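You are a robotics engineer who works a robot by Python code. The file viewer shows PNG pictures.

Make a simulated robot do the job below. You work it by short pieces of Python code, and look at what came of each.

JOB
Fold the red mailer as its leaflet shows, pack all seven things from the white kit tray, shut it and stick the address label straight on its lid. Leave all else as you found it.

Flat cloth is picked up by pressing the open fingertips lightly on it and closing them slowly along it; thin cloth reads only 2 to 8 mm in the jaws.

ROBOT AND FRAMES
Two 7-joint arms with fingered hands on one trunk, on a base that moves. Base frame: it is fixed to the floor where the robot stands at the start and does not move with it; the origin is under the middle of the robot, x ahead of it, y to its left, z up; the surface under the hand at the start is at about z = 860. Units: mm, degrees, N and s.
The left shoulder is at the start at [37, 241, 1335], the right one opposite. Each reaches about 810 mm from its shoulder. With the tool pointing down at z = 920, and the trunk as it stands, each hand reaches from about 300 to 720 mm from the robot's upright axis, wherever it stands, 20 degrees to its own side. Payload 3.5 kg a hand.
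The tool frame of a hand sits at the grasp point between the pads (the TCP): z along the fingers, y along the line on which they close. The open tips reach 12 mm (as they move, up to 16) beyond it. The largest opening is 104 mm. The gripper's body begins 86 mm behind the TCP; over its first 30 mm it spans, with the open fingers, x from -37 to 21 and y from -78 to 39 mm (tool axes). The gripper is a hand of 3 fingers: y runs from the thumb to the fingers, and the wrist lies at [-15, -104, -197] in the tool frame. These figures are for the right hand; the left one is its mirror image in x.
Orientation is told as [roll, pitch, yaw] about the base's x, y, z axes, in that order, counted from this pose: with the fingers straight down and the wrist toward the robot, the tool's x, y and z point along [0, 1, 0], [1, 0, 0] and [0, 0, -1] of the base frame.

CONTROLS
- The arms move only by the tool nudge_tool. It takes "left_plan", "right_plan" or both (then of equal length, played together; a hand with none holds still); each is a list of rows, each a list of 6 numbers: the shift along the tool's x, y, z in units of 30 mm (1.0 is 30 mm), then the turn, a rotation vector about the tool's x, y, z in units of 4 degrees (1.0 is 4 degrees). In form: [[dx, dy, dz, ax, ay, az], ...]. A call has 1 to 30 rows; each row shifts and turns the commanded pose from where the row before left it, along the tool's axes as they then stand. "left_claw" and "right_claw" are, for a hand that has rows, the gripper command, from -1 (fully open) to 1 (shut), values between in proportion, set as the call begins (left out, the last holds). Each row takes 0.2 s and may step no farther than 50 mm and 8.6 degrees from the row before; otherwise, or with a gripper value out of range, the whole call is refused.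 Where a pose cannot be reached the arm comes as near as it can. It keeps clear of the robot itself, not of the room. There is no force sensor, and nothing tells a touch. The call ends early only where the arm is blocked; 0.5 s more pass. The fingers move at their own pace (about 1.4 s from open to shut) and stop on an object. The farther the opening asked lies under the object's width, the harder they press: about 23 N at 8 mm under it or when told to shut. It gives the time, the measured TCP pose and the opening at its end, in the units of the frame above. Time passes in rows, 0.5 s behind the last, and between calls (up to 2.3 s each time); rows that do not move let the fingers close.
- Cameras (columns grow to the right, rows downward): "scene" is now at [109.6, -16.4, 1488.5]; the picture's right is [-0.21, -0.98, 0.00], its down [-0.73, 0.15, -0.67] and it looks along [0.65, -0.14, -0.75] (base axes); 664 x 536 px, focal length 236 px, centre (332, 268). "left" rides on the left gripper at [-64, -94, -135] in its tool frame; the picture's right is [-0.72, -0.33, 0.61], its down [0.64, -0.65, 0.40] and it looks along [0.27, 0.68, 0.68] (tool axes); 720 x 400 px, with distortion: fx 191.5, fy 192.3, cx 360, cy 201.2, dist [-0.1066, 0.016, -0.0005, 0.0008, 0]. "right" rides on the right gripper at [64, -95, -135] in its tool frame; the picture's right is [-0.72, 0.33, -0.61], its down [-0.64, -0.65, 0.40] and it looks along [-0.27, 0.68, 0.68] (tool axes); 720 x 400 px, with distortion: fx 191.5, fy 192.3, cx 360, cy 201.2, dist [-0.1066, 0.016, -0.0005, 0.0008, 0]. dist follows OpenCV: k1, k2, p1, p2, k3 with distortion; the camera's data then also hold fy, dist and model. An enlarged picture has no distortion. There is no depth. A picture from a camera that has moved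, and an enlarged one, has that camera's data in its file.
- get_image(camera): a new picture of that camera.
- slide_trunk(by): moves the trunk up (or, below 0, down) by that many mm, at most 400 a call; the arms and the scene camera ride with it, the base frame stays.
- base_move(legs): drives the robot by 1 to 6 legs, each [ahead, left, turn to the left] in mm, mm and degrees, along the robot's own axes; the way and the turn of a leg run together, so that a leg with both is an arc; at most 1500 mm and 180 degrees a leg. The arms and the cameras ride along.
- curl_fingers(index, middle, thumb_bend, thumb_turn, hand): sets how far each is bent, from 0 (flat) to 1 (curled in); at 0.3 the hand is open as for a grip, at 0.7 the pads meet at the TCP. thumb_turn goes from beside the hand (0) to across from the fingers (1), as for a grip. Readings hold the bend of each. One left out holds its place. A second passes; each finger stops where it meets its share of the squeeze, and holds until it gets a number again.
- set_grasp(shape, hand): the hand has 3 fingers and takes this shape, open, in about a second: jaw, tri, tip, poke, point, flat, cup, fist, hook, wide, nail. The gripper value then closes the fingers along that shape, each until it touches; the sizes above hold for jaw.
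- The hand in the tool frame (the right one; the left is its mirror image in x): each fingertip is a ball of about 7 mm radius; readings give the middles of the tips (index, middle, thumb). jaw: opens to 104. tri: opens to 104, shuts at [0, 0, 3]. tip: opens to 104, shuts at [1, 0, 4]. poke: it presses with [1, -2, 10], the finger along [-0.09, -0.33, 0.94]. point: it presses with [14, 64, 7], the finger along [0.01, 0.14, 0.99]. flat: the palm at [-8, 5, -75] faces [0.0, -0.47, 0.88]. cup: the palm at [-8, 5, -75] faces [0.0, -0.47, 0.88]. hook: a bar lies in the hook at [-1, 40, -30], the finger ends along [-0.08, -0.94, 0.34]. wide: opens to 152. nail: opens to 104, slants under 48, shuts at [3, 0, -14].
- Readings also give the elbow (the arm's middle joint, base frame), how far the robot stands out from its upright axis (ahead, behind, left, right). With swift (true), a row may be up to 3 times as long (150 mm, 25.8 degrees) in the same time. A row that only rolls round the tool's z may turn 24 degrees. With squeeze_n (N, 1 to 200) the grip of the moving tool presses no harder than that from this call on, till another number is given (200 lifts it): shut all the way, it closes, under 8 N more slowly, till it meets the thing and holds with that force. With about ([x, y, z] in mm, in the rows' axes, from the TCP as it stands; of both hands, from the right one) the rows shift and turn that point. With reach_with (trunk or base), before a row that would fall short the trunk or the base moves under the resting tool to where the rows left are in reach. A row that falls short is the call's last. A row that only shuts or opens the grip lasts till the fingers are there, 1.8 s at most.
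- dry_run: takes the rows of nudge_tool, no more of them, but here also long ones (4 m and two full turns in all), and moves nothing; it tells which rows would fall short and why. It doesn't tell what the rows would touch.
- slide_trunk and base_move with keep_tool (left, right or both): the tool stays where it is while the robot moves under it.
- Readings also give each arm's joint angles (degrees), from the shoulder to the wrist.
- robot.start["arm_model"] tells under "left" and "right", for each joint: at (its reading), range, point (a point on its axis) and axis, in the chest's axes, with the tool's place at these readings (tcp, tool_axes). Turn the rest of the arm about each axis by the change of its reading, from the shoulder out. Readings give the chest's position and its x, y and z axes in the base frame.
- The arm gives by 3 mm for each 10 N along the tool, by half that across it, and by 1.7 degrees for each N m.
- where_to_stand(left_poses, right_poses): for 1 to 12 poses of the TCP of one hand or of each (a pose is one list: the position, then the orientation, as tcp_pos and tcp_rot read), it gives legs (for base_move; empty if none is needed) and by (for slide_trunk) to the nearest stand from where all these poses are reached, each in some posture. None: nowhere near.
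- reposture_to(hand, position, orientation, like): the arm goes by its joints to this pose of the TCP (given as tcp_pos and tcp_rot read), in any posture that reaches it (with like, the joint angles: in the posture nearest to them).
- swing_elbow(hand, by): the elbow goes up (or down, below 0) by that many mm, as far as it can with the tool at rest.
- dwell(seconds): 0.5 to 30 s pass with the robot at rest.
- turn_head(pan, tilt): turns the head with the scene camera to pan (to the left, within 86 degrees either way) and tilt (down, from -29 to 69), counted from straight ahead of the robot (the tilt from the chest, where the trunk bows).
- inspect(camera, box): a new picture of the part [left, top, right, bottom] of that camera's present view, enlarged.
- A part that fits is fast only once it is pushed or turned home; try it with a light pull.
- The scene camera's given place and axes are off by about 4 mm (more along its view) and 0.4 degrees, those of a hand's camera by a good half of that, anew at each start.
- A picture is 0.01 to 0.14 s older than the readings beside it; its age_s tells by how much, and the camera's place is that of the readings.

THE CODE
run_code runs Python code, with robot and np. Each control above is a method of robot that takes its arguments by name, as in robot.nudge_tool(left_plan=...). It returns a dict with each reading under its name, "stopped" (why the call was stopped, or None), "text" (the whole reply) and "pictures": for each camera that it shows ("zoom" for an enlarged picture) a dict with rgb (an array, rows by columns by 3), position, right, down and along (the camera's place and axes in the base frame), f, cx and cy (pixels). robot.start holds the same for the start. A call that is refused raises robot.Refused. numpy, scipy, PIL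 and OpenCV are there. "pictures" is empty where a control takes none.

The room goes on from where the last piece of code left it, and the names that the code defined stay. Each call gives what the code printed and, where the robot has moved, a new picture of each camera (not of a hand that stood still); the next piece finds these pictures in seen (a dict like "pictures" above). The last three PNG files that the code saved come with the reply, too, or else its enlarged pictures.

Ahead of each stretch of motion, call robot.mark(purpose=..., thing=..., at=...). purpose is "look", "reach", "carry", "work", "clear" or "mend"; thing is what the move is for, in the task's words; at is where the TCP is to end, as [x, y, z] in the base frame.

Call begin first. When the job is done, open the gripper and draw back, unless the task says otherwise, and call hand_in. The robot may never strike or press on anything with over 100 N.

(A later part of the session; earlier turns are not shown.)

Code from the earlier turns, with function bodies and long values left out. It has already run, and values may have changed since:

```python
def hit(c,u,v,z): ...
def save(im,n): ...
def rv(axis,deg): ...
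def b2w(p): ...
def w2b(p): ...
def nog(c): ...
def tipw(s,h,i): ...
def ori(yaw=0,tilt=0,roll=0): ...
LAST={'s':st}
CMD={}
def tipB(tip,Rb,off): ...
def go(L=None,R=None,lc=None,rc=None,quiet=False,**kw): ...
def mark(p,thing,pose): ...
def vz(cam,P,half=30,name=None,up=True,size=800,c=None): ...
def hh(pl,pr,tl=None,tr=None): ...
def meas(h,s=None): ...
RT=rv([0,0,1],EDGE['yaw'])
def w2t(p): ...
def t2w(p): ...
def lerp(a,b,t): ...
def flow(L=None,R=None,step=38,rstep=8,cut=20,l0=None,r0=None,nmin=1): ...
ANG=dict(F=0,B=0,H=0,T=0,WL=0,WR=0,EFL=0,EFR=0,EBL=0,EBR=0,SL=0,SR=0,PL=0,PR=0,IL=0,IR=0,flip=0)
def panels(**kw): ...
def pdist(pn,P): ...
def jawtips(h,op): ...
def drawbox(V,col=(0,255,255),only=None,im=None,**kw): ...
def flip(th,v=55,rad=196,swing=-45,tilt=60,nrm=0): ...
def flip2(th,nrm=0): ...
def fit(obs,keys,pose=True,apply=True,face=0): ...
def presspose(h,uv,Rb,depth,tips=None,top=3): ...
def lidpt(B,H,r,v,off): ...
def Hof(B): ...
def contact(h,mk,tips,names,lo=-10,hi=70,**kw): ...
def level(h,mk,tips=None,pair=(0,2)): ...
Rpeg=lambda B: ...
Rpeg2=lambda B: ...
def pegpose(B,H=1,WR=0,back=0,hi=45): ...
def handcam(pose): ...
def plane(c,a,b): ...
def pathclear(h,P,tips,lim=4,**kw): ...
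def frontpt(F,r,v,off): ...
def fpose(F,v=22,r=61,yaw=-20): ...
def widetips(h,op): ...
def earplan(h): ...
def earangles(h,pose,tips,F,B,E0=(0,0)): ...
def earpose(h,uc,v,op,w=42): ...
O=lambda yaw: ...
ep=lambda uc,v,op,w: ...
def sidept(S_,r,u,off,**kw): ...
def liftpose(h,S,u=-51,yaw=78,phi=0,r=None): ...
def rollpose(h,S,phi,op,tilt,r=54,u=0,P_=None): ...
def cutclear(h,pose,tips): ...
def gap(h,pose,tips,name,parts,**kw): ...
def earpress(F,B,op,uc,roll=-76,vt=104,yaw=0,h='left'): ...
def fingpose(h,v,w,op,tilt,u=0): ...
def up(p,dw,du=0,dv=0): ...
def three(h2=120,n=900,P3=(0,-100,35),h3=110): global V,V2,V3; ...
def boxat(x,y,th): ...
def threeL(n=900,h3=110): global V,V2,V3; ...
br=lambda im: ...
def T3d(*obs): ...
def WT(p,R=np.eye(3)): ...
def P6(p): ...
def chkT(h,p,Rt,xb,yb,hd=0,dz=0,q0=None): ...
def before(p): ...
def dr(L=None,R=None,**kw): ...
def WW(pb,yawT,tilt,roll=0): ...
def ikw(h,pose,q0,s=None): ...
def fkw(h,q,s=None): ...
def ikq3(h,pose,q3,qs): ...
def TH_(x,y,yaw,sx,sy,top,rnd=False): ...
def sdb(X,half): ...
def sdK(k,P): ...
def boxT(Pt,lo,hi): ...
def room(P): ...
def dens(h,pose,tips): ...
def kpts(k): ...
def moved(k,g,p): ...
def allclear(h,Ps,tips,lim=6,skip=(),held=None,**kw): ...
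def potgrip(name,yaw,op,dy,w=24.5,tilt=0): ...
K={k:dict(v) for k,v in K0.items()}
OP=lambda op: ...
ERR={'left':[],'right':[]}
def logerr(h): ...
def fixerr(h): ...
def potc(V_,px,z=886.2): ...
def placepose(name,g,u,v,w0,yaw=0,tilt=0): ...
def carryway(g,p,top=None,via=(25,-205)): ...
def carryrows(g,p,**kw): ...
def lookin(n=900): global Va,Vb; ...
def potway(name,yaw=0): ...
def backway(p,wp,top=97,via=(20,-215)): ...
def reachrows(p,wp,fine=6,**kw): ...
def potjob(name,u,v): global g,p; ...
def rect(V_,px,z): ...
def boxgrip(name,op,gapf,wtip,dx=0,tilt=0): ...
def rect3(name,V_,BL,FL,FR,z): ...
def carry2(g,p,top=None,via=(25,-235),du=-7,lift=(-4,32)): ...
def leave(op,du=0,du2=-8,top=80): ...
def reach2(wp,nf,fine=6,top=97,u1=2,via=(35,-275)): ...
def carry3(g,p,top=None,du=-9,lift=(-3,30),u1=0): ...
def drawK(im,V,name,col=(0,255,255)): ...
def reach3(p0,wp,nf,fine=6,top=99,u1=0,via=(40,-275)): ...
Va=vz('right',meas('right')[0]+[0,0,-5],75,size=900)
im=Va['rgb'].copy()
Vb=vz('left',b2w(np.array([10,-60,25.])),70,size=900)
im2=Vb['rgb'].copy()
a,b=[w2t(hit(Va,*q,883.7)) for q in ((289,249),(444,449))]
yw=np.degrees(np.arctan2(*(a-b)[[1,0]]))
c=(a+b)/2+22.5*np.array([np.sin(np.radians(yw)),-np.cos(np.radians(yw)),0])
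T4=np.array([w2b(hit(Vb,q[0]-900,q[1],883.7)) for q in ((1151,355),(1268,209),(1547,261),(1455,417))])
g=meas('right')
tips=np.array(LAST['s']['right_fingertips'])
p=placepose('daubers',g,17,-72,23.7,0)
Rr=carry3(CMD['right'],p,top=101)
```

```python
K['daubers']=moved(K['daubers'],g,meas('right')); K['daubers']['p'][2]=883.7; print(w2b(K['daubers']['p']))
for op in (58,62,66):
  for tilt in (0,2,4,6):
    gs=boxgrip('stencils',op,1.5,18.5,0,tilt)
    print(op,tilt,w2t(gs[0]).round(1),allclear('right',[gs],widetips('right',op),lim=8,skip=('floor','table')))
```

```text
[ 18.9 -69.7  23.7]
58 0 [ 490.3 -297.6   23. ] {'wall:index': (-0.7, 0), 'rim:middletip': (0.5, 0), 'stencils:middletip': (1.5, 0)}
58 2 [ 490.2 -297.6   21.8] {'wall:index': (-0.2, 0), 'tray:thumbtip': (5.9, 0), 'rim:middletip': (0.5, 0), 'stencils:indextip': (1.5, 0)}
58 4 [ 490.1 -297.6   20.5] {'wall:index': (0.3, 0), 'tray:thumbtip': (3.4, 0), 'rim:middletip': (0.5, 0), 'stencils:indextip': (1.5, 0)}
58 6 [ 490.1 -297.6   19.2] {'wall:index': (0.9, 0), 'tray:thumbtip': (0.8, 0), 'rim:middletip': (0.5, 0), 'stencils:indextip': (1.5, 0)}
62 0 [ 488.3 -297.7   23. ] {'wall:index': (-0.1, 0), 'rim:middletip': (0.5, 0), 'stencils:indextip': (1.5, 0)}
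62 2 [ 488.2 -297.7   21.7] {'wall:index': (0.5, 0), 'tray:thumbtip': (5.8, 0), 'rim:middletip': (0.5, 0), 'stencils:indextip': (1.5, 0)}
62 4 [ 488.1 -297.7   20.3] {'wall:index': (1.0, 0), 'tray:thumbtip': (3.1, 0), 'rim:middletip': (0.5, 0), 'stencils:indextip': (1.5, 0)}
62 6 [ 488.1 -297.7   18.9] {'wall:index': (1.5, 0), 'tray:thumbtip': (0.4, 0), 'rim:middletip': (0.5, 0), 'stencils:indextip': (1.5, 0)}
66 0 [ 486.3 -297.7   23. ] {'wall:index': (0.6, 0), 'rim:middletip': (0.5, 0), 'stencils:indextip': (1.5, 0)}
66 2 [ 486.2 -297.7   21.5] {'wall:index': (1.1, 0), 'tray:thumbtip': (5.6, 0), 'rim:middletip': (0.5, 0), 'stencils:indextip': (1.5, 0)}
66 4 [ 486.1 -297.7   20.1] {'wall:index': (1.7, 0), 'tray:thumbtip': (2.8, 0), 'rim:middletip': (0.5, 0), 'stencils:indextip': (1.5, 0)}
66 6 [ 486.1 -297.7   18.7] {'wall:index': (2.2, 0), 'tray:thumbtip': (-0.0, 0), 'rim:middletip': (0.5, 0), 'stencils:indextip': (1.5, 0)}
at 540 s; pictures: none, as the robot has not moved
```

```python
for op in (76,84,92):
  for tilt in (0,2):
    gs=boxgrip('stencils',op,1.5,18.5,0,tilt)
    print(op,tilt,w2t(gs[0]).round(1),allclear('right',[gs],widetips('right',op),lim=8,skip=('floor','table')))
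gs=boxgrip('stencils',80,1.7,18.5,0,0.5)
a=CMD['right']; Rr=[a]+reach3(a,[up(gs,50,du=-45),up(gs,14,du=-3)],0,top=101)
print(len(Rr),allclear('right',Rr[:3],widetips('right',57),lim=9,skip=('floor','table','tray')),allclear('right',Rr[3:],widetips('right',80),lim=9,skip=('floor','table','tray')))
print(dr(R=Rr+[gs])); print([w2b(r[0]).round(0).tolist() for r in Rr])
# trial of the set-down
k0=dict(K['stencils']); K['stencils']['p']=k0['p']+RT@np.array([-17,0,0]); g=(gs[0]+RT@np.array([-3,0,-5.5]),gs[1])
for u,v in ((-18,22),(-15,22),(-20,22)):
    p=placepose('stencils',g,u,v,26.8,0)
    print(u,v,w2b(p[0]).round(1),allclear('right',[up(p,d) for d in (0,15,30,50,70)],widetips('right',44),lim=9,skip=('floor','table','tray'),held=('stencils',g)))
    print('   open',allclear('right',[up(p,d) for d in (0,15,30,50,70)],widetips('right',60),lim=9,skip=('floor','table','tray')))
K['stencils']=k0
```

```text
76 0 [ 481.3 -297.8   22.6] {'wall:index': (2.4, 0), 'rim:middletip': (0.5, 0), 'stencils:indextip': (1.5, 0)}
76 2 [ 481.2 -297.8   21. ] {'wall:index': (2.9, 0), 'tray:thumbtip': (5.3, 0), 'rim:middletip': (0.5, 0), 'stencils:indextip': (1.5, 0)}
84 0 [ 477.3 -297.8   22.3] {'wall:index': (4.0, 0), 'rim:middletip': (0.5, 0), 'stencils:middletip': (1.5, 0)}
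84 2 [ 477.2 -297.8   20.6] {'wall:index': (4.6, 0), 'tray:thumbtip': (5.0, 0), 'rim:middletip': (0.5, 0), 'stencils:indextip': (1.5, 0)}
92 0 [ 473.3 -297.9   22. ] {'wall:index': (6.0, 0), 'rim:middletip': (0.5, 0), 'stencils:indextip': (1.5, 0)}
92 2 [ 473.2 -297.9   20.1] {'wall:index': (6.6, 0), 'tray:thumbtip': (4.7, 0), 'rim:middletip': (0.5, 0), 'stencils:indextip': (1.5, 0)}
15 {'brown:thumbtip': (3.7, 0), 'tape:thumbtip': (5.0, 0), 'daubers:indextip': (2.9, 0), 'back:index': (4.1, 0), 'lid:index': (6.0, 0)} {'wingR:middle': (6.9, 0), 'wingR:index': (7.5, 1), 'wall:index': (6.1, 11), 'stencils:middletip': (7.2, 11)}
every row is in reach
[[18.0, -66.0, 40.0], [14.0, -67.0, 76.0], [7.0, -91.0, 96.0], [4.0, -126.0, 100.0], [2.0, -162.0, 101.0], [6.0, -197.0, 100.0], [20.0, -230.0, 97.0], [37.0, -262.0, 94.0], [69.0, -273.0, 90.0], [105.0, -270.0, 86.0], [140.0, -267.0, 82.0], [176.0, -264.0, 78.0], [211.0, -261.0, 74.0], [244.0, -260.0, 59.0], [271.0, -260.0, 36.0]]
-18 22 [-17.8  23.   40.9] {'red:HELD': (0.7, 0), 'green:HELD': (-0.2, 0), 'green:thumbtip': (8.1, 0), 'brown:HELD': (-0.2, 0), 'brushes:HELD': (4.7, 0), 'brushes:middletip': (6.8, 0), 'tape:HELD': (6.8, 0), 'daubers:HELD': (6.9, 0)}
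   open {'brushes:middletip': (7.0, 0), 'front:thumb': (4.3, 0)}
-15 22 [-14.8  23.   40.9] {'red:HELD': (-0.2, 0), 'green:HELD': (-0.2, 0), 'green:thumbtip': (6.6, 0), 'brown:HELD': (-0.2, 0), 'brushes:HELD': (4.7, 0), 'brushes:middletip': (6.8, 0), 'tape:HELD': (6.8, 0), 'daubers:HELD': (6.9, 0)}
   open {'brushes:middletip': (7.0, 0), 'front:thumb': (7.3, 0)}
-20 22 [-19.8  23.   40.9] {'red:HELD': (2.7, 0), 'green:HELD': (1.6, 0), 'brown:HELD': (-0.2, 0), 'brushes:HELD': (4.7, 0), 'brushes:middletip': (6.8, 0), 'tape:HELD': (6.8, 0), 'daubers:HELD': (6.9, 0), 'front:thumb': (8.0, 0)}
   open {'brushes:middletip': (7.0, 0), 'front:thumb': (2.3, 0), 'front:thumbtip': (8.4, 2)}
at 540 s; pictures: scene
```

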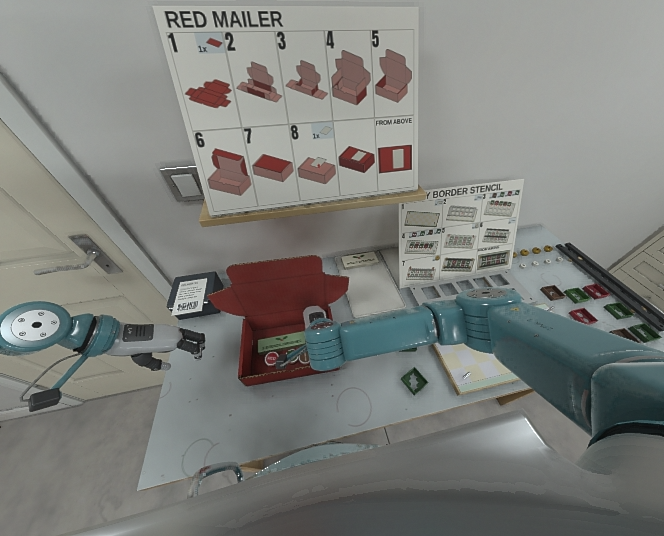

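```python
gs=boxgrip('stencils',84,1.7,18.5,0,0.5)
a=CMD['right']; Rr=[a]+reach3(a,[up(gs,50,du=-45),up(gs,13,du=-4)],0,top=102,u1=-6,via=(36,-275))
print(allclear('right',Rr[3:],widetips('right',84),lim=9,skip=('floor','table','tray')))
mark('clear','daubers set down in the mailer',Rr[2]); s=go(R=Rr[:3],rc=OP(57),quiet=True)
mark('reach','stencils in the kit tray',gs); s=go(R=Rr[3:],rc=OP(84)); ERR['right'].clear(); logerr('right')
Va=vz('right',meas('right')[0]+[10,0,-15],90,size=900); im=Va['rgb'].copy()
for n in ('stencils',): drawK(im,Va,n)
Vb=vz('left',b2w(np.array([-10,10,25.])),120,size=900); save(np.hstack([im,Vb['rgb']]),'a.png')
print([w2t(tipw(s,'right',i)).round(1) for i in range(3)])
```

```text
{'wall:index': (8.0, 11), 'stencils:middletip': (5.9, 11)}
t 544.8 stopped None
L B [-36.4 216.2 130.9] rpy [  0.   -0.2 -75.1] err [ 0.7 -1.7 -0.6] [-0.2 -0.1 -0.1] w 44.7 wide [0.53, 0.53, 0.53, 1.0] q [ 114   62 -148  115  -54   22  117]
   tips [[-6.1, 29.5, 3.5], [11.1, 28.6, 3.6], [0.2, -29.9, 3.9]] B [[-34.7, 186.1, 127.5], [-18.3, 191.4, 127.4], [-43.9, 245.1, 126.9]]
R B [ 271.3 -258.6   36.1] rpy [-0.1 -0.3  2.6] err [3.  1.2 1.2] [-0.1  0.2 -0.4] w 84.6 wide [0.38, 0.38, 0.37, 0.98] q [ 66  23 -88  45  52 -35  40]
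   tips [[5.6, 49.0, 4.0], [-10.2, 48.7, 3.9], [-0.3, -50.3, 3.3]] B [[320.0, -250.8, 32.3], [320.4, -266.6, 32.5], [221.1, -261.3, 32.5]]
[array([ 525.6, -290.6,   32.3]), array([ 525.4, -306.4,   32.5]), array([ 426.3, -297.2,   32.5])]
at 545 s; pictures: scene, right, a.png
```

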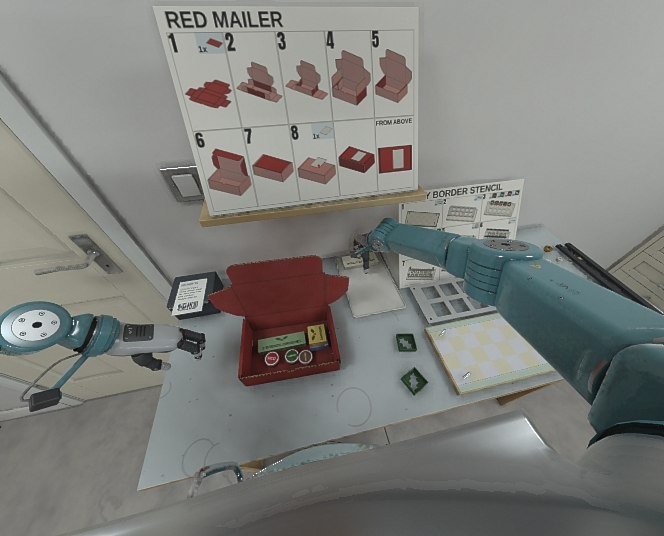

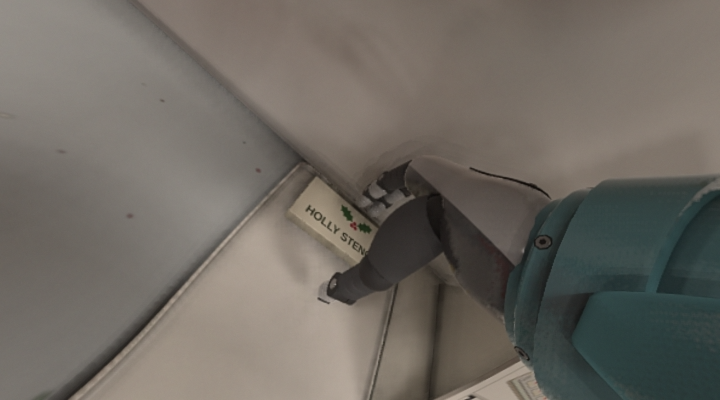

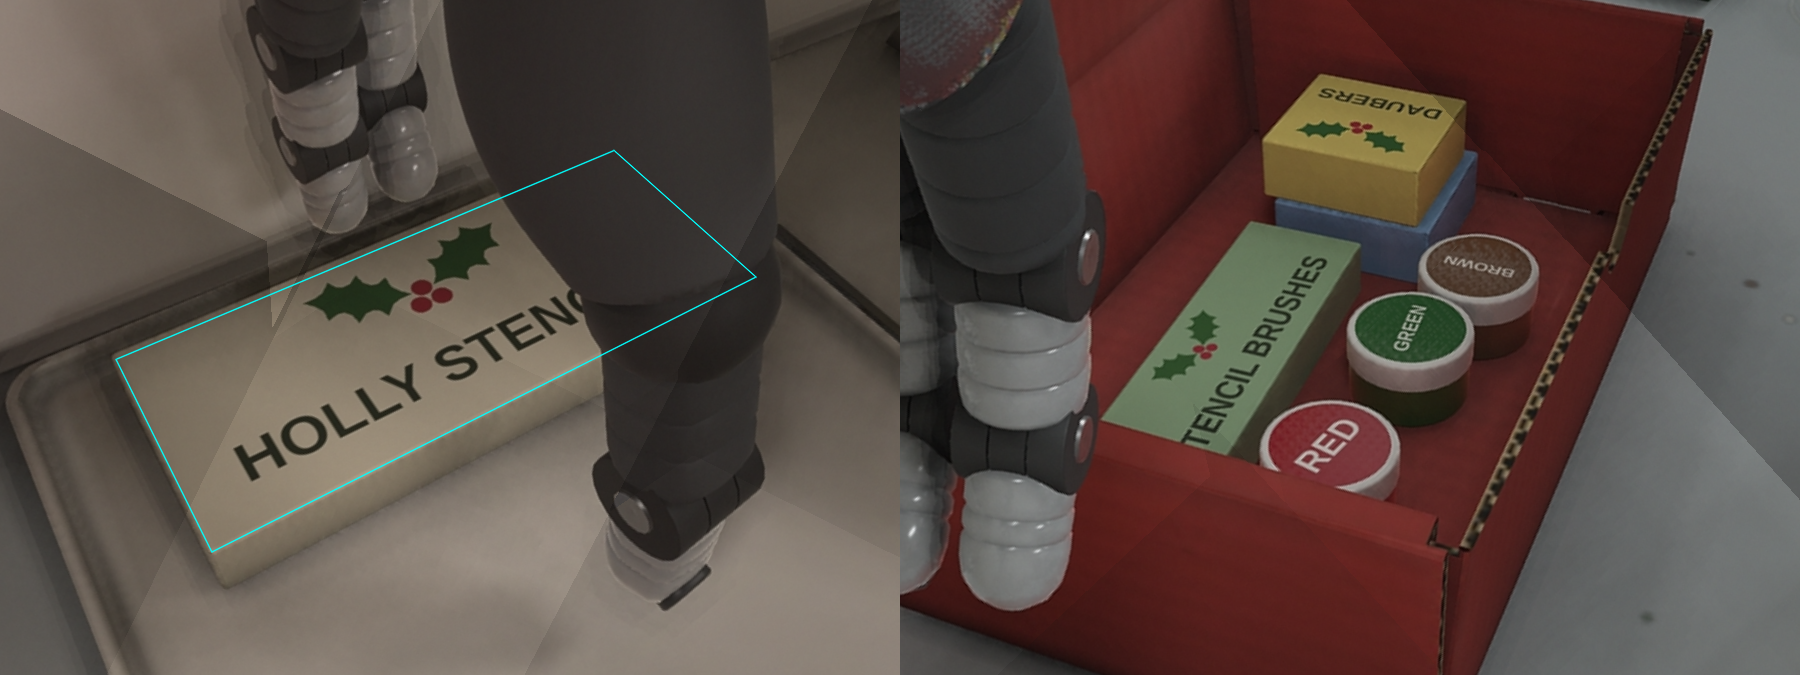

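```python
c0=CMD['right']; t1=(c0[0]+RT@np.array([1.3,0,-7.5]),c0[1]); t2=(c0[0]+RT@np.array([1.3,0,-14.4]),c0[1])
s=go(R=[t1,t2]); logerr('right')
print([w2t(tipw(s,'right',i)).round(1) for i in range(3)])
Va=vz('right',meas('right')[0]+[25,0,-5],70,size=900); im=Va['rgb'].copy(); drawK(im,Va,'stencils')
Vs=vz('scene',t2w(np.array([500,-298,20.])),80,size=900); save(np.hstack([im,Vs['rgb']]),'a.png')
```

```text
t 545.6 stopped None
L B [-36.3 216.3 130.7] rpy [ -0.   -0.3 -75.1] err [ 0.7 -1.6 -0.8] [-0.3 -0.1 -0.1] w 44.7 wide [0.53, 0.53, 0.53, 1.0] q [ 114   62 -148  115  -54   22  117]
   tips [[-6.1, 29.5, 3.5], [11.1, 28.6, 3.6], [0.2, -29.9, 3.9]] B [[-34.6, 186.2, 127.4], [-18.2, 191.5, 127.2], [-43.9, 245.2, 126.6]]
R B [ 270.5 -259.1   19.4] rpy [-0.2 -0.4  2.6] err [ 1.   0.8 -1.1] [-0.2  0.1 -0.4] w 84.6 wide [0.38, 0.38, 0.37, 0.98] q [ 64  21 -87  40  54 -32  37]
   tips [[5.6, 49.0, 4.0], [-10.2, 48.7, 3.9], [-0.3, -50.3, 3.3]] B [[319.2, -251.2, 15.7], [319.7, -267.0, 15.9], [220.3, -261.7, 15.7]]
[array([ 524.8, -291. ,   15.7]), array([ 524.6, -306.8,   15.9]), array([ 425.6, -297.6,   15.7])]
at 546 s; pictures: scene, right, a.png
```

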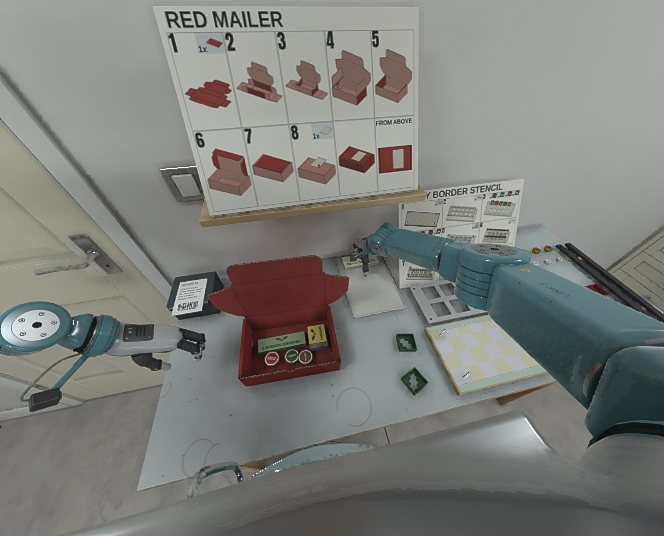

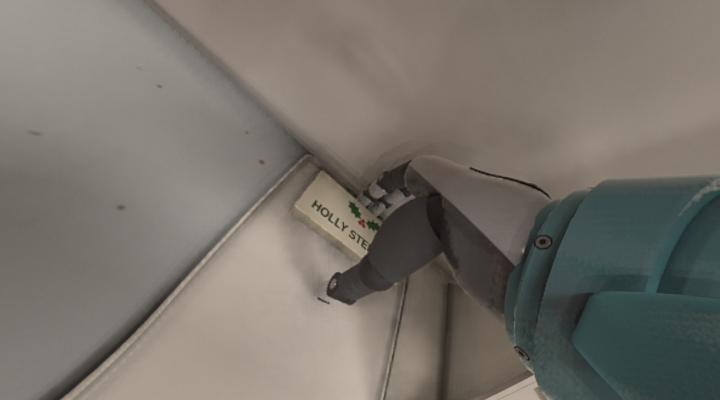

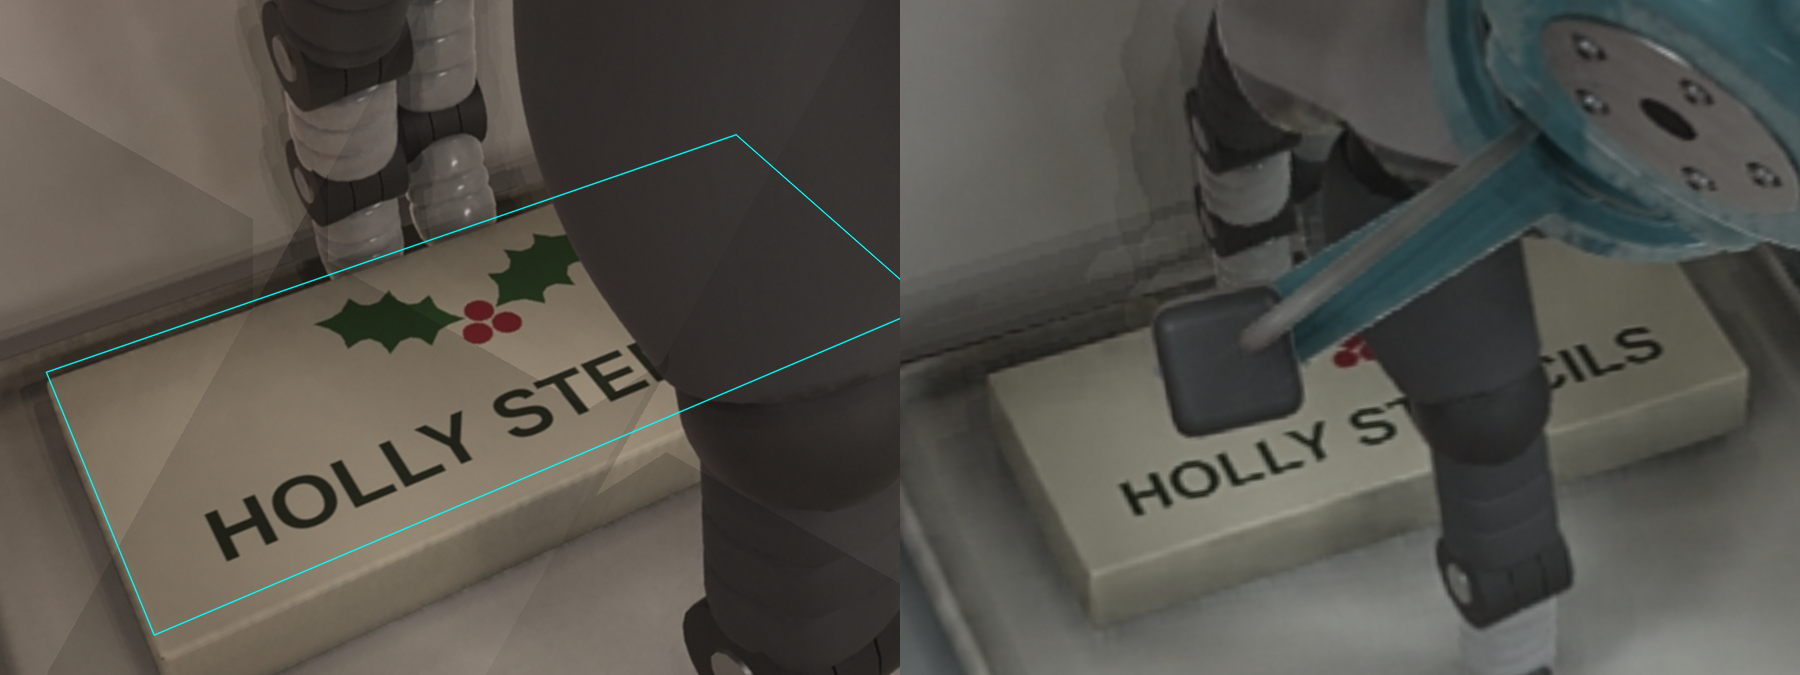

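```python
c0=CMD['right']; t1=(c0[0]+RT@np.array([-1.5,0,-0.3]),c0[1]); t2=(c0[0]+RT@np.array([-2,0,-2.6]),c0[1])
s=go(R=[t1,t2],rc=OP(56),quiet=True); print([w2t(tipw(s,'right',i)).round(1) for i in range(3)])
s=go(R=[t2],rc=1); logerr('right')
print([w2t(tipw(s,'right',i)).round(1) for i in range(3)])
Va=vz('right',meas('right')[0]+[0,0,-5],95,size=900); im=Va['rgb'].copy()
Vs=vz('scene',t2w(np.array([480,-298,20.])),90,size=900); save(np.hstack([im,Vs['rgb']]),'a.png')
```

```text
[array([ 511.6, -291.2,   12.1]), array([ 511.7, -308.1,   12.6]), array([ 435.2, -297.1,   13.7])]
t 547.6 stopped None
L B [-36.3 216.2 130.7] rpy [ -0.   -0.3 -75.1] err [ 0.8 -1.7 -0.8] [-0.3 -0.1 -0.1] w 44.7 wide [0.53, 0.53, 0.53, 1.0] q [ 114   62 -148  115  -54   22  117]
   tips [[-6.1, 29.5, 3.5], [11.1, 28.6, 3.6], [0.2, -29.9, 3.9]] B [[-34.6, 186.1, 127.4], [-18.2, 191.4, 127.2], [-43.8, 245.1, 126.6]]
R B [ 269.2 -259.4   15.8] rpy [-0.2 -0.4  2.6] err [ 1.6  0.6 -2.1] [-0.2  0.1 -0.4] w 47.2 wide [0.52, 0.52, 0.52, 1.0] q [ 64  21 -87  40  54 -32  38]
   tips [[5.6, 29.6, 3.5], [-10.7, 30.4, 4.2], [0.2, -32.0, 3.8]] B [[298.5, -252.4, 12.5], [300.1, -268.7, 11.8], [237.2, -260.6, 11.8]]
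[array([ 504. , -291.4,   12.5]), array([ 505. , -307.7,   11.8]), array([ 442.5, -297.2,   11.8])]
at 548 s; pictures: scene, right, a.png
```

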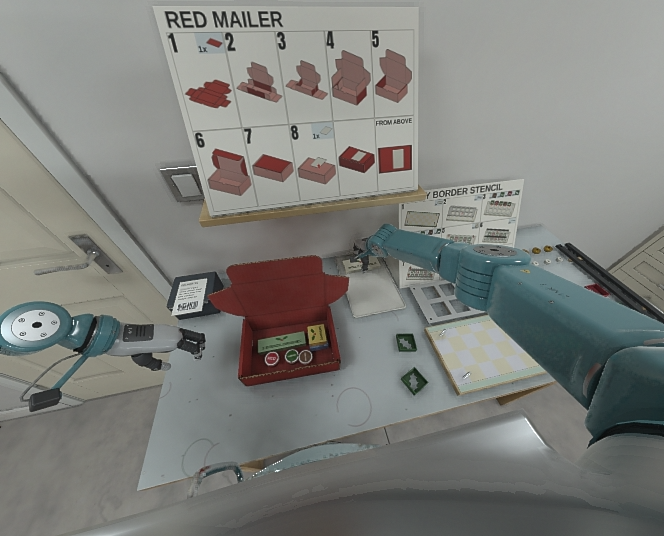

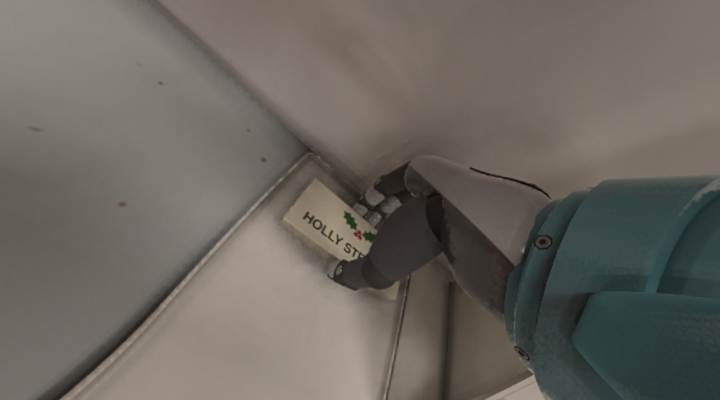

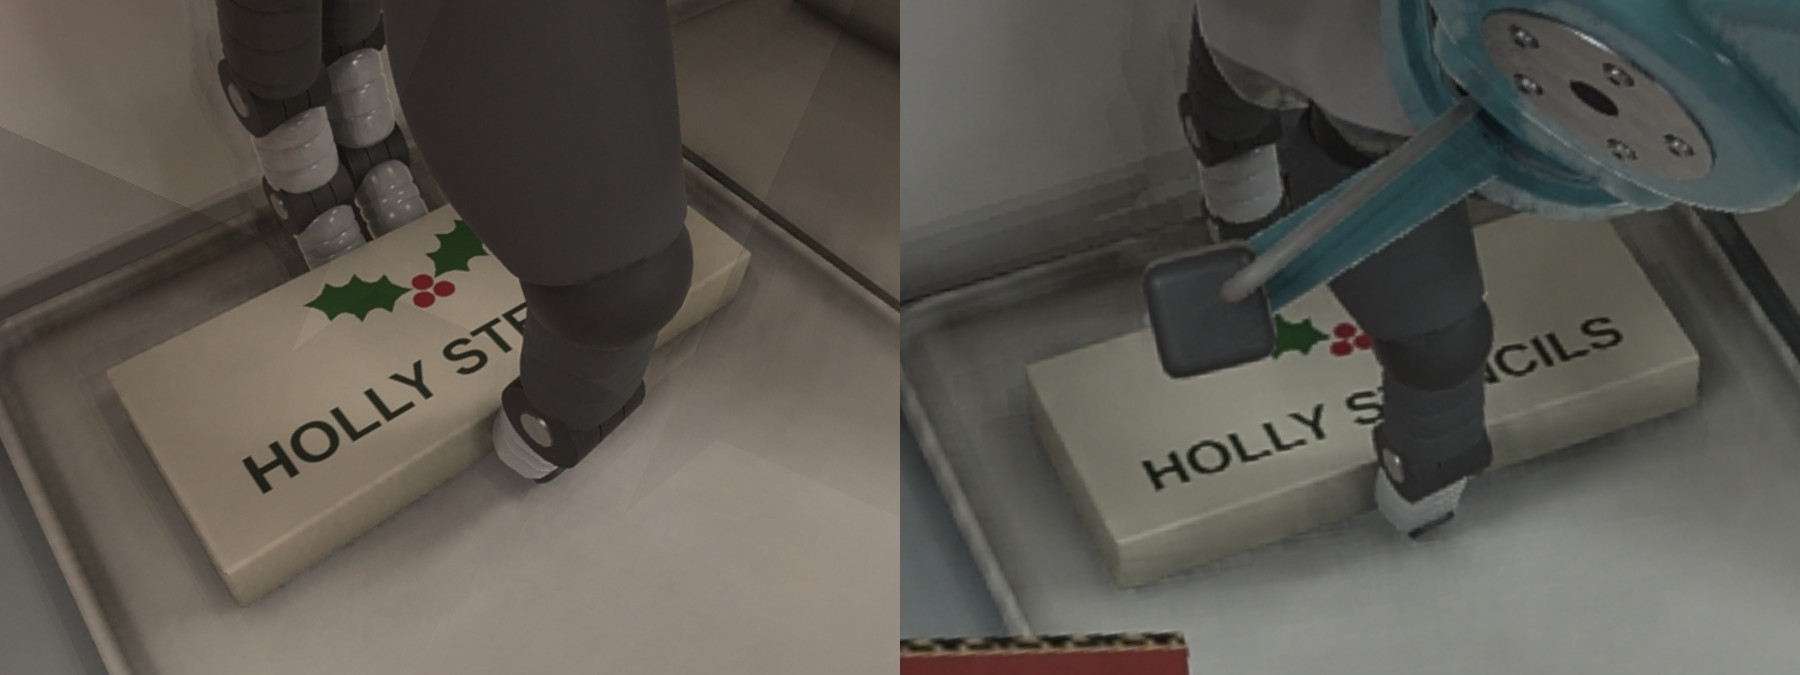

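```python
rect3('stencils',Va,(106,373),(226,572),(749,254),879)
g=meas('right'); tips=np.array(LAST['s']['right_fingertips'])
p=placepose('stencils',g,-18,23,27.0,0)
def carry4(g,p,top):
    pb=w2b(p[0]); mid=lerp(g,p,.5)[1]
    w_=[up(g,26,du=-8),(b2w(np.array([60,-262,top-10])),mid),(b2w(np.array([-4,-225,top])),p[1]),(b2w(np.array([-12,-120,top])),p[1]),(b2w(np.array([pb[0]+2,pb[1],top])),p[1]),up(p,34,du=1),up(p,14)]
    _,Ra=flow(R=w_,step=35,cut=26,r0=g); _,Rb_=flow(R=[p],r0=Ra[-1],step=7.2); return Ra+Rb_
Rr=carry4(CMD['right'],p,100)
print(len(Rr),allclear('right',Rr,tips,lim=9,skip=('floor','table','tray'),held=('stencils',g)))
print('  open  ',allclear('right',[up(p,d) for d in (0,10,20,35,50,70)],widetips('right',58),lim=8,skip=('floor','table')))
print(dr(R=Rr[:30]))
print([w2b(r[0]).round(0).tolist() for r in Rr])
```

```text
stencils [ 475.3 -296.8   19. ] 1.0 50.3 124.5
19 {'daubers:HELD': (7.9, 16), 'front:thumb': (7.5, 18), 'red:HELD': (0.9, 18), 'green:HELD': (0.1, 18), 'brown:HELD': (-0.0, 18), 'brushes:HELD': (4.9, 18), 'brushes:middletip': (6.9, 18), 'tape:HELD': (7.7, 18)}
  open   {'brushes:middletip': (6.4, 0), 'front:thumb': (3.9, 0), 'front:thumbtip': (6.5, 2)}
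every row is in reach
[[249.0, -260.0, 45.0], [216.0, -260.0, 54.0], [182.0, -261.0, 62.0], [149.0, -261.0, 69.0], [115.0, -261.0, 77.0], [82.0, -262.0, 85.0], [49.0, -255.0, 92.0], [19.0, -238.0, 96.0], [-3.0, -213.0, 100.0], [-8.0, -179.0, 100.0], [-10.0, -144.0, 100.0], [-12.0, -110.0, 100.0], [-14.0, -76.0, 100.0], [-15.0, -41.0, 100.0], [-16.0, -7.0, 100.0], [-17.0, 23.0, 89.0], [-19.0, 23.0, 54.0], [-19.0, 23.0, 47.0], [-19.0, 23.0, 40.0]]
at 548 s; pictures: scene
```

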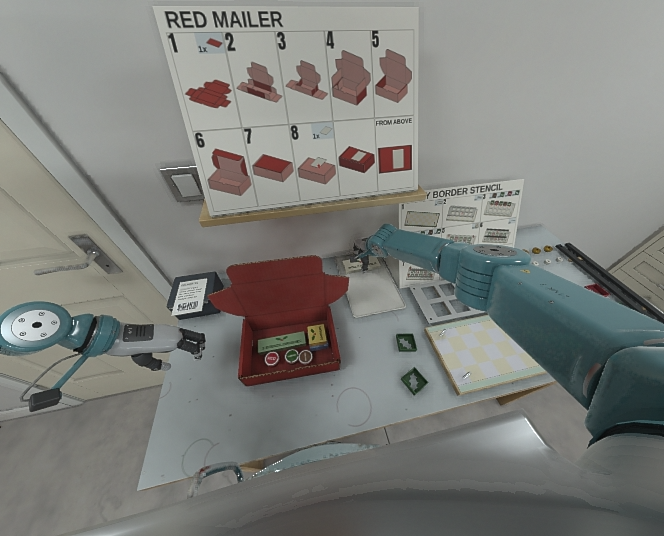

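```python
mark('carry','stencils into the mailer',p)
s=go(R=Rr); ERR['right'].clear(); logerr('right'); lookin()
```

```text
t 551.8 stopped None
L B [-36.3 216.2 130.8] rpy [  0.   -0.2 -75.1] err [ 0.8 -1.7 -0.7] [-0.2 -0.1 -0.1] w 44.7 wide [0.53, 0.53, 0.53, 1.0] q [ 113   62 -147  115  -55   23  118]
   tips [[-6.1, 29.5, 3.5], [11.1, 28.6, 3.6], [0.2, -29.9, 3.9]] B [[-34.6, 186.1, 127.4], [-18.2, 191.4, 127.3], [-43.8, 245.1, 126.8]]
R B [-16.1  22.9  37.5] rpy [-0.4 -0.4 -0.5] err [ 2.8  0.2 -2.8] [-0.2  0.   0.1] w 44.8 wide [0.53, 0.52, 0.53, 1.0] q [ 51   4 -96  95  10 -92  98]
   tips [[6.7, 29.4, 4.4], [-10.6, 29.9, 4.3], [0.1, -30.8, 2.9]] B [[13.4, 29.3, 33.3], [13.8, 12.0, 33.5], [-46.9, 23.2, 34.4]]
at 552 s; pictures: scene, right, a.png
```

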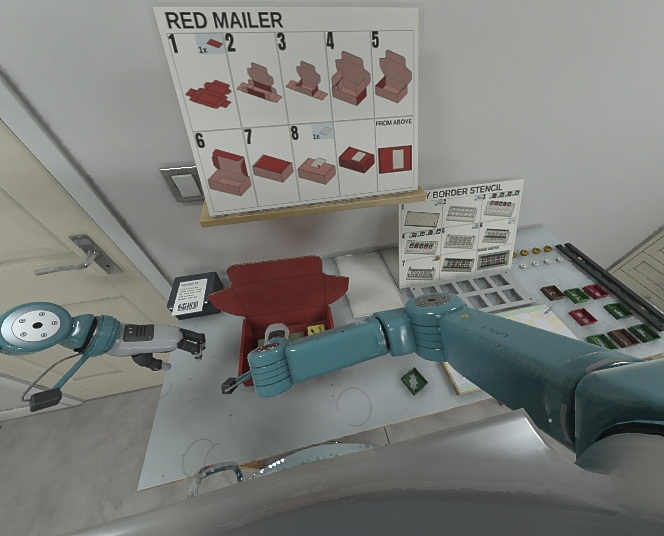

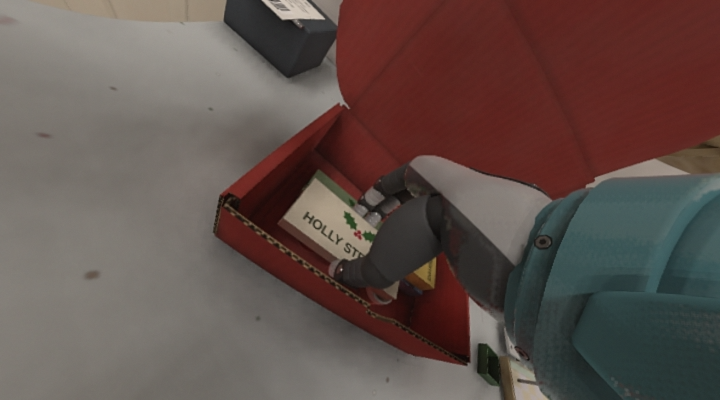

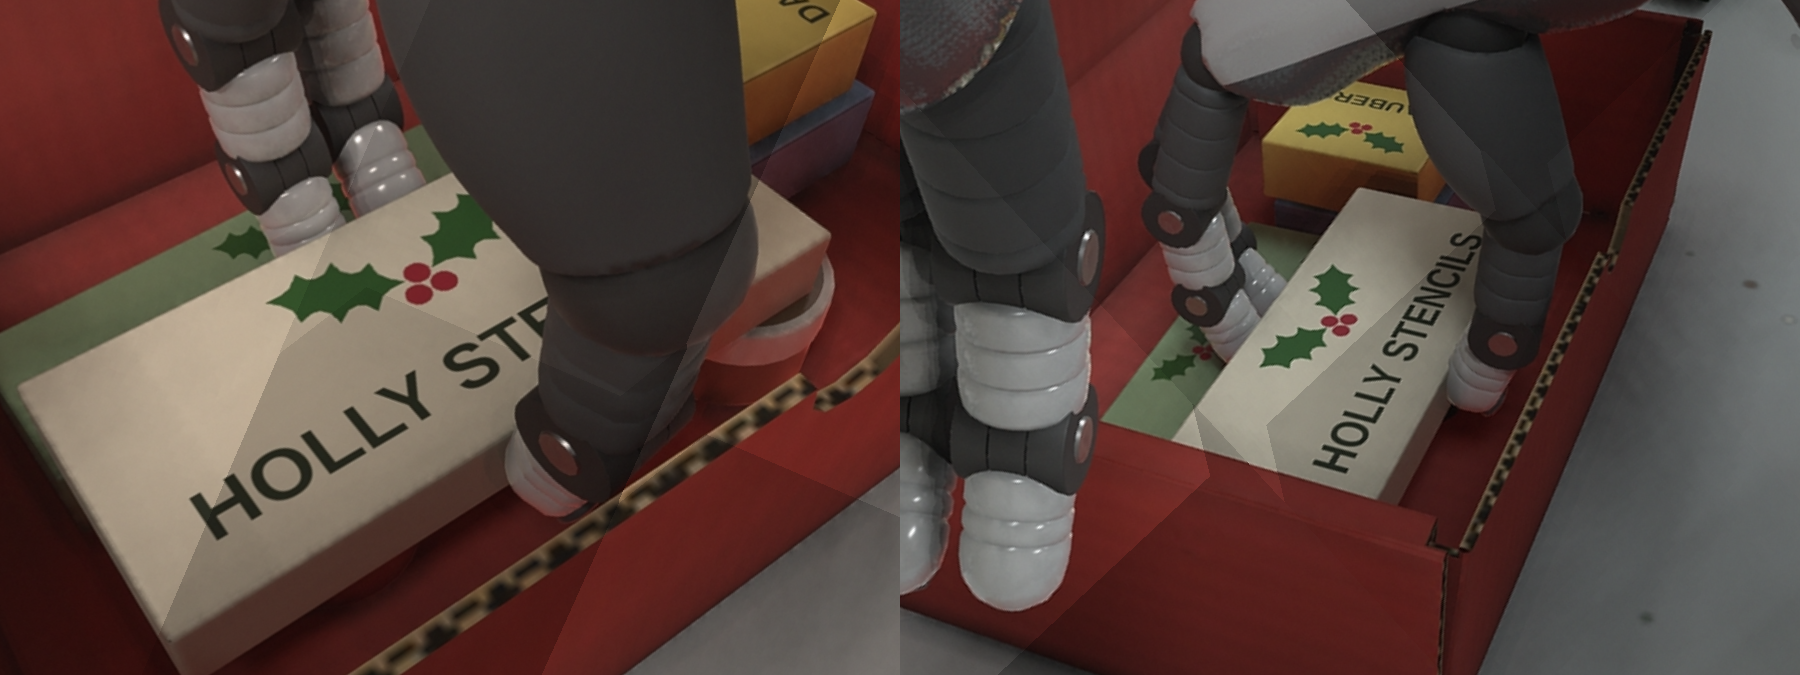

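```python
ks=moved(K['stencils'],g,meas('right')); print(w2b(ks['p']))
V1=vz('right',b2w(np.array([-38,-32,26.])),28,size=900); V2=vz('right',b2w(np.array([-38,55,24.])),35,size=900); save(np.hstack([V1['rgb'],V2['rgb']]),'a.png')
for z in (899,901,903,905):
    P=[w2b(hit(Va,*q,z)) for q in ((17,384),(166,641),(829,236))]; print(z,np.round(P,1).tolist(),np.linalg.norm(P[0]-P[1]).round(1),np.linalg.norm(P[2]-P[1]).round(1))
```

```text
[-15.2  23.2  24.2]
899 [[11.0, 85.4, 39.0], [-40.3, 85.7, 39.0], [-40.3, -40.2, 39.0]] 51.3 125.9
901 [[9.1, 85.5, 41.0], [-41.4, 85.8, 41.0], [-41.3, -38.2, 41.0]] 50.5 124.0
903 [[7.3, 85.5, 43.0], [-42.4, 85.9, 43.0], [-42.4, -36.3, 43.0]] 49.8 122.1
905 [[5.5, 85.6, 45.0], [-43.5, 86.0, 45.0], [-43.5, -34.3, 45.0]] 49.0 120.3
at 552 s; pictures: a.png
```

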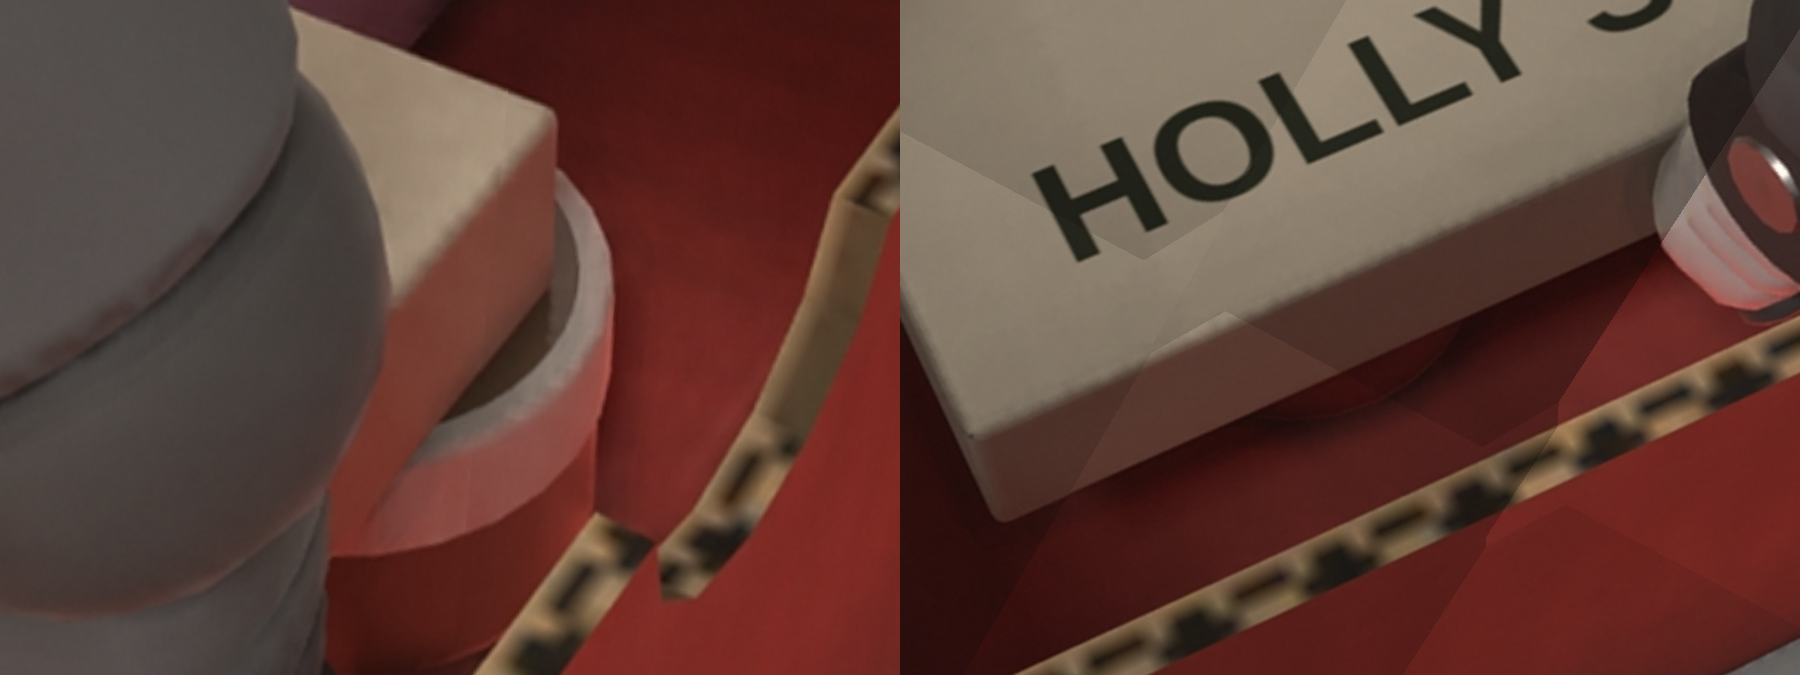

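```python
from scipy.optimize import brentq
SG={'left':1,'right':-1}; WN={'left':'wingL','right':'wingR'}; WK={'left':'WL','right':'WR'}
def gapto(h,pose,tips,pn,pre):
    nm,P,r=dens(h,pose,tips); nm=np.array(nm); m=np.array([any(n.startswith(q) for q in pre) for n in nm])
    Pb=w2b(P[m]); (o,d,ax,n),poly=pn; dd=pdist(pn,Pb)-r[m]; j=dd.argmin(); return float(dd[j]),nm[m][j]
def wingpose(h,Wd,tips,psi,lean,sw=48,t=108,tilt=6,H=None,B=None,gap=0.,roll=0):
    "thumb touches the wing's outer face (gap), heading psi inboard, lean towards the robot"
    kw={WK[h]:Wd}
    if H is not None: kw['H']=H
    if B is not None: kw['B']=B
    Pn=panels(**kw); (o,d,ax,n),_=Pn[WN[h]]; Rb=rv([0,1,0],-lean)@ori(-SG[h]*psi,tilt)
    f=lambda n0:tipB(o+sw*d+t*ax-n0*n,Rb,tips[2])
    n0=brentq(lambda x:gapto(h,f(x),tips,Pn[WN[h]],('thumb',))[0]-gap,8.0+min(gap,0),40)
    return f(n0),n0,Pn
def lidgap(h,pose,tips,Pn):
    nm,P,r=dens(h,pose,tips); m=np.array([n.startswith(('index','middle')) for n in nm]); (o,d,ax,n),_=Pn['lid']; Pb=w2b(P[m])
    g=(Pb-o)@n-1.5-r[m]; j=g.argmin(); return float(g[j]),np.array(nm)[m][j],float((Pb[j]-o)@d),float(Pb[j][1])
def braced(h,Wd,tips,lean,sw=48,t=108,tilt=6,H=None,fg=0.,gap=0.):
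    F=lambda psi:lidgap(h,wingpose(h,Wd,tips,psi,lean,sw,t,tilt,H,gap=gap)[0],tips,panels(H=ANG['H'] if H is None else H))[0]-fg
    psi=brentq(F,45,140,xtol=.05); p,n0,Pn=wingpose(h,Wd,tips,psi,lean,sw,t,tilt,H,gap=gap); return p,psi,n0,lidgap(h,p,tips,Pn),Pn
for op in (62,70):
  for lean in (20,):
    print('op',op,'lean',lean)
    for Wd in (0,20,40,60,80,95):
        out={}
        for h in ('left','right'):
            tp=widetips(h,op); p,psi,n0,lg,Pn=braced(h,Wd,tp,lean); out[h]=p
        print(Wd,'psi',round(psi,1),'n0',round(n0,1),lg[1],round(lg[2]),round(lg[3]),w2b(p[0]).round(0),hh(out['left'],out['right'],widetips('left',op),widetips('right',op)),allclear('right',[p],tp,lim=12,WR=Wd,WL=Wd))
```

```text
op 62 lean 20
0 psi 113.6 n0 12.8 middletip 109 -78 [  67. -118.  181.] (125.9, 'middle', 'middle') {'shelf:wrist': (10.3, 0), 'lid:middletip': (0.0, 0), 'tuck:palm': (4.5, 0), 'wingR:thumbtip': (-0.0, 0)}
20 psi 99.6 n0 12.1 middletip 114 -76 [  57. -116.  183.] (122.1, 'middle', 'middle') {'lid:middletip': (0.0, 0), 'tuck:middle': (6.7, 0), 'wingR:thumbtip': (0.0, 0)}
40 psi 86.0 n0 10.9 middletip 119 -73 [  48. -111.  185.] (111.4, 'index', 'index') {'lid:middletip': (-0.0, 0), 'tuck:middle': (4.4, 0), 'wingR:thumbtip': (-0.0, 0)}
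60 psi 74.7 n0 10.1 middletip 123 -66 [  41. -101.  186.] (92.3, 'index', 'index') {'lid:middletip': (-0.0, 0), 'tuck:middle': (2.5, 0), 'wingR:thumbtip': (-0.0, 0)}
80 psi 66.9 n0 10.1 middletip 126 -57 [ 37. -88. 187.] (69.2, 'index', 'index') {'lid:middletip': (-0.0, 0), 'tuck:middle': (0.6, 0), 'wingR:thumbtip': (0.0, 0)}
95 psi 64.0 n0 10.1 middle 143 -40 [ 35. -76. 188.] (47.3, 'index', 'index') {'lid:middle': (0.0, 0), 'tuck:middle': (0.1, 0), 'wingR:thumbtip': (0.0, 0)}
op 70 lean 20
0 psi 111.7 n0 13.5 middletip 109 -70 [  67. -114.  181.] (112.4, 'middle', 'middle') {'lid:middletip': (0.0, 0), 'tuck:palm': (2.0, 0), 'wingR:thumbtip': (-0.0, 0)}
20 psi 99.0 n0 12.7 middletip 115 -69 [  58. -113.  183.] (109.7, 'middle', 'middle') {'lid:middletip': (0.0, 0), 'tuck:middle': (6.1, 0), 'wingR:thumbtip': (-0.0, 0)}
40 psi 86.6 n0 11.5 middletip 120 -65 [  49. -107.  185.] (99.2, 'index', 'index') {'lid:middletip': (-0.0, 0), 'tuck:middle': (4.4, 0), 'wingR:thumbtip': (-0.0, 0)}
60 psi 76.1 n0 10.2 middletip 124 -58 [ 41. -97. 187.] (79.1, 'index', 'index') {'lid:middletip': (-0.0, 0), 'tuck:middle': (2.5, 0), 'wingR:thumbtip': (0.0, 0)}
80 psi 69.1 n0 10.1 middletip 127 -48 [ 37. -84. 188.] (55.1, 'index', 'index') {'lid:middletip': (-0.0, 0), 'tuck:middle': (1.2, 0), 'wingR:thumbtip': (0.0, 0)}
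95 psi 66.5 n0 10.1 middletip 128 -37 [ 35. -72. 188.] (32.8, 'index', 'index') {'lid:middletip': (-0.0, 0), 'tuck:middle': (1.0, 0), 'wingR:thumbtip': (-0.0, 0)}
at 552 s; pictures: none, as the robot has not moved
```

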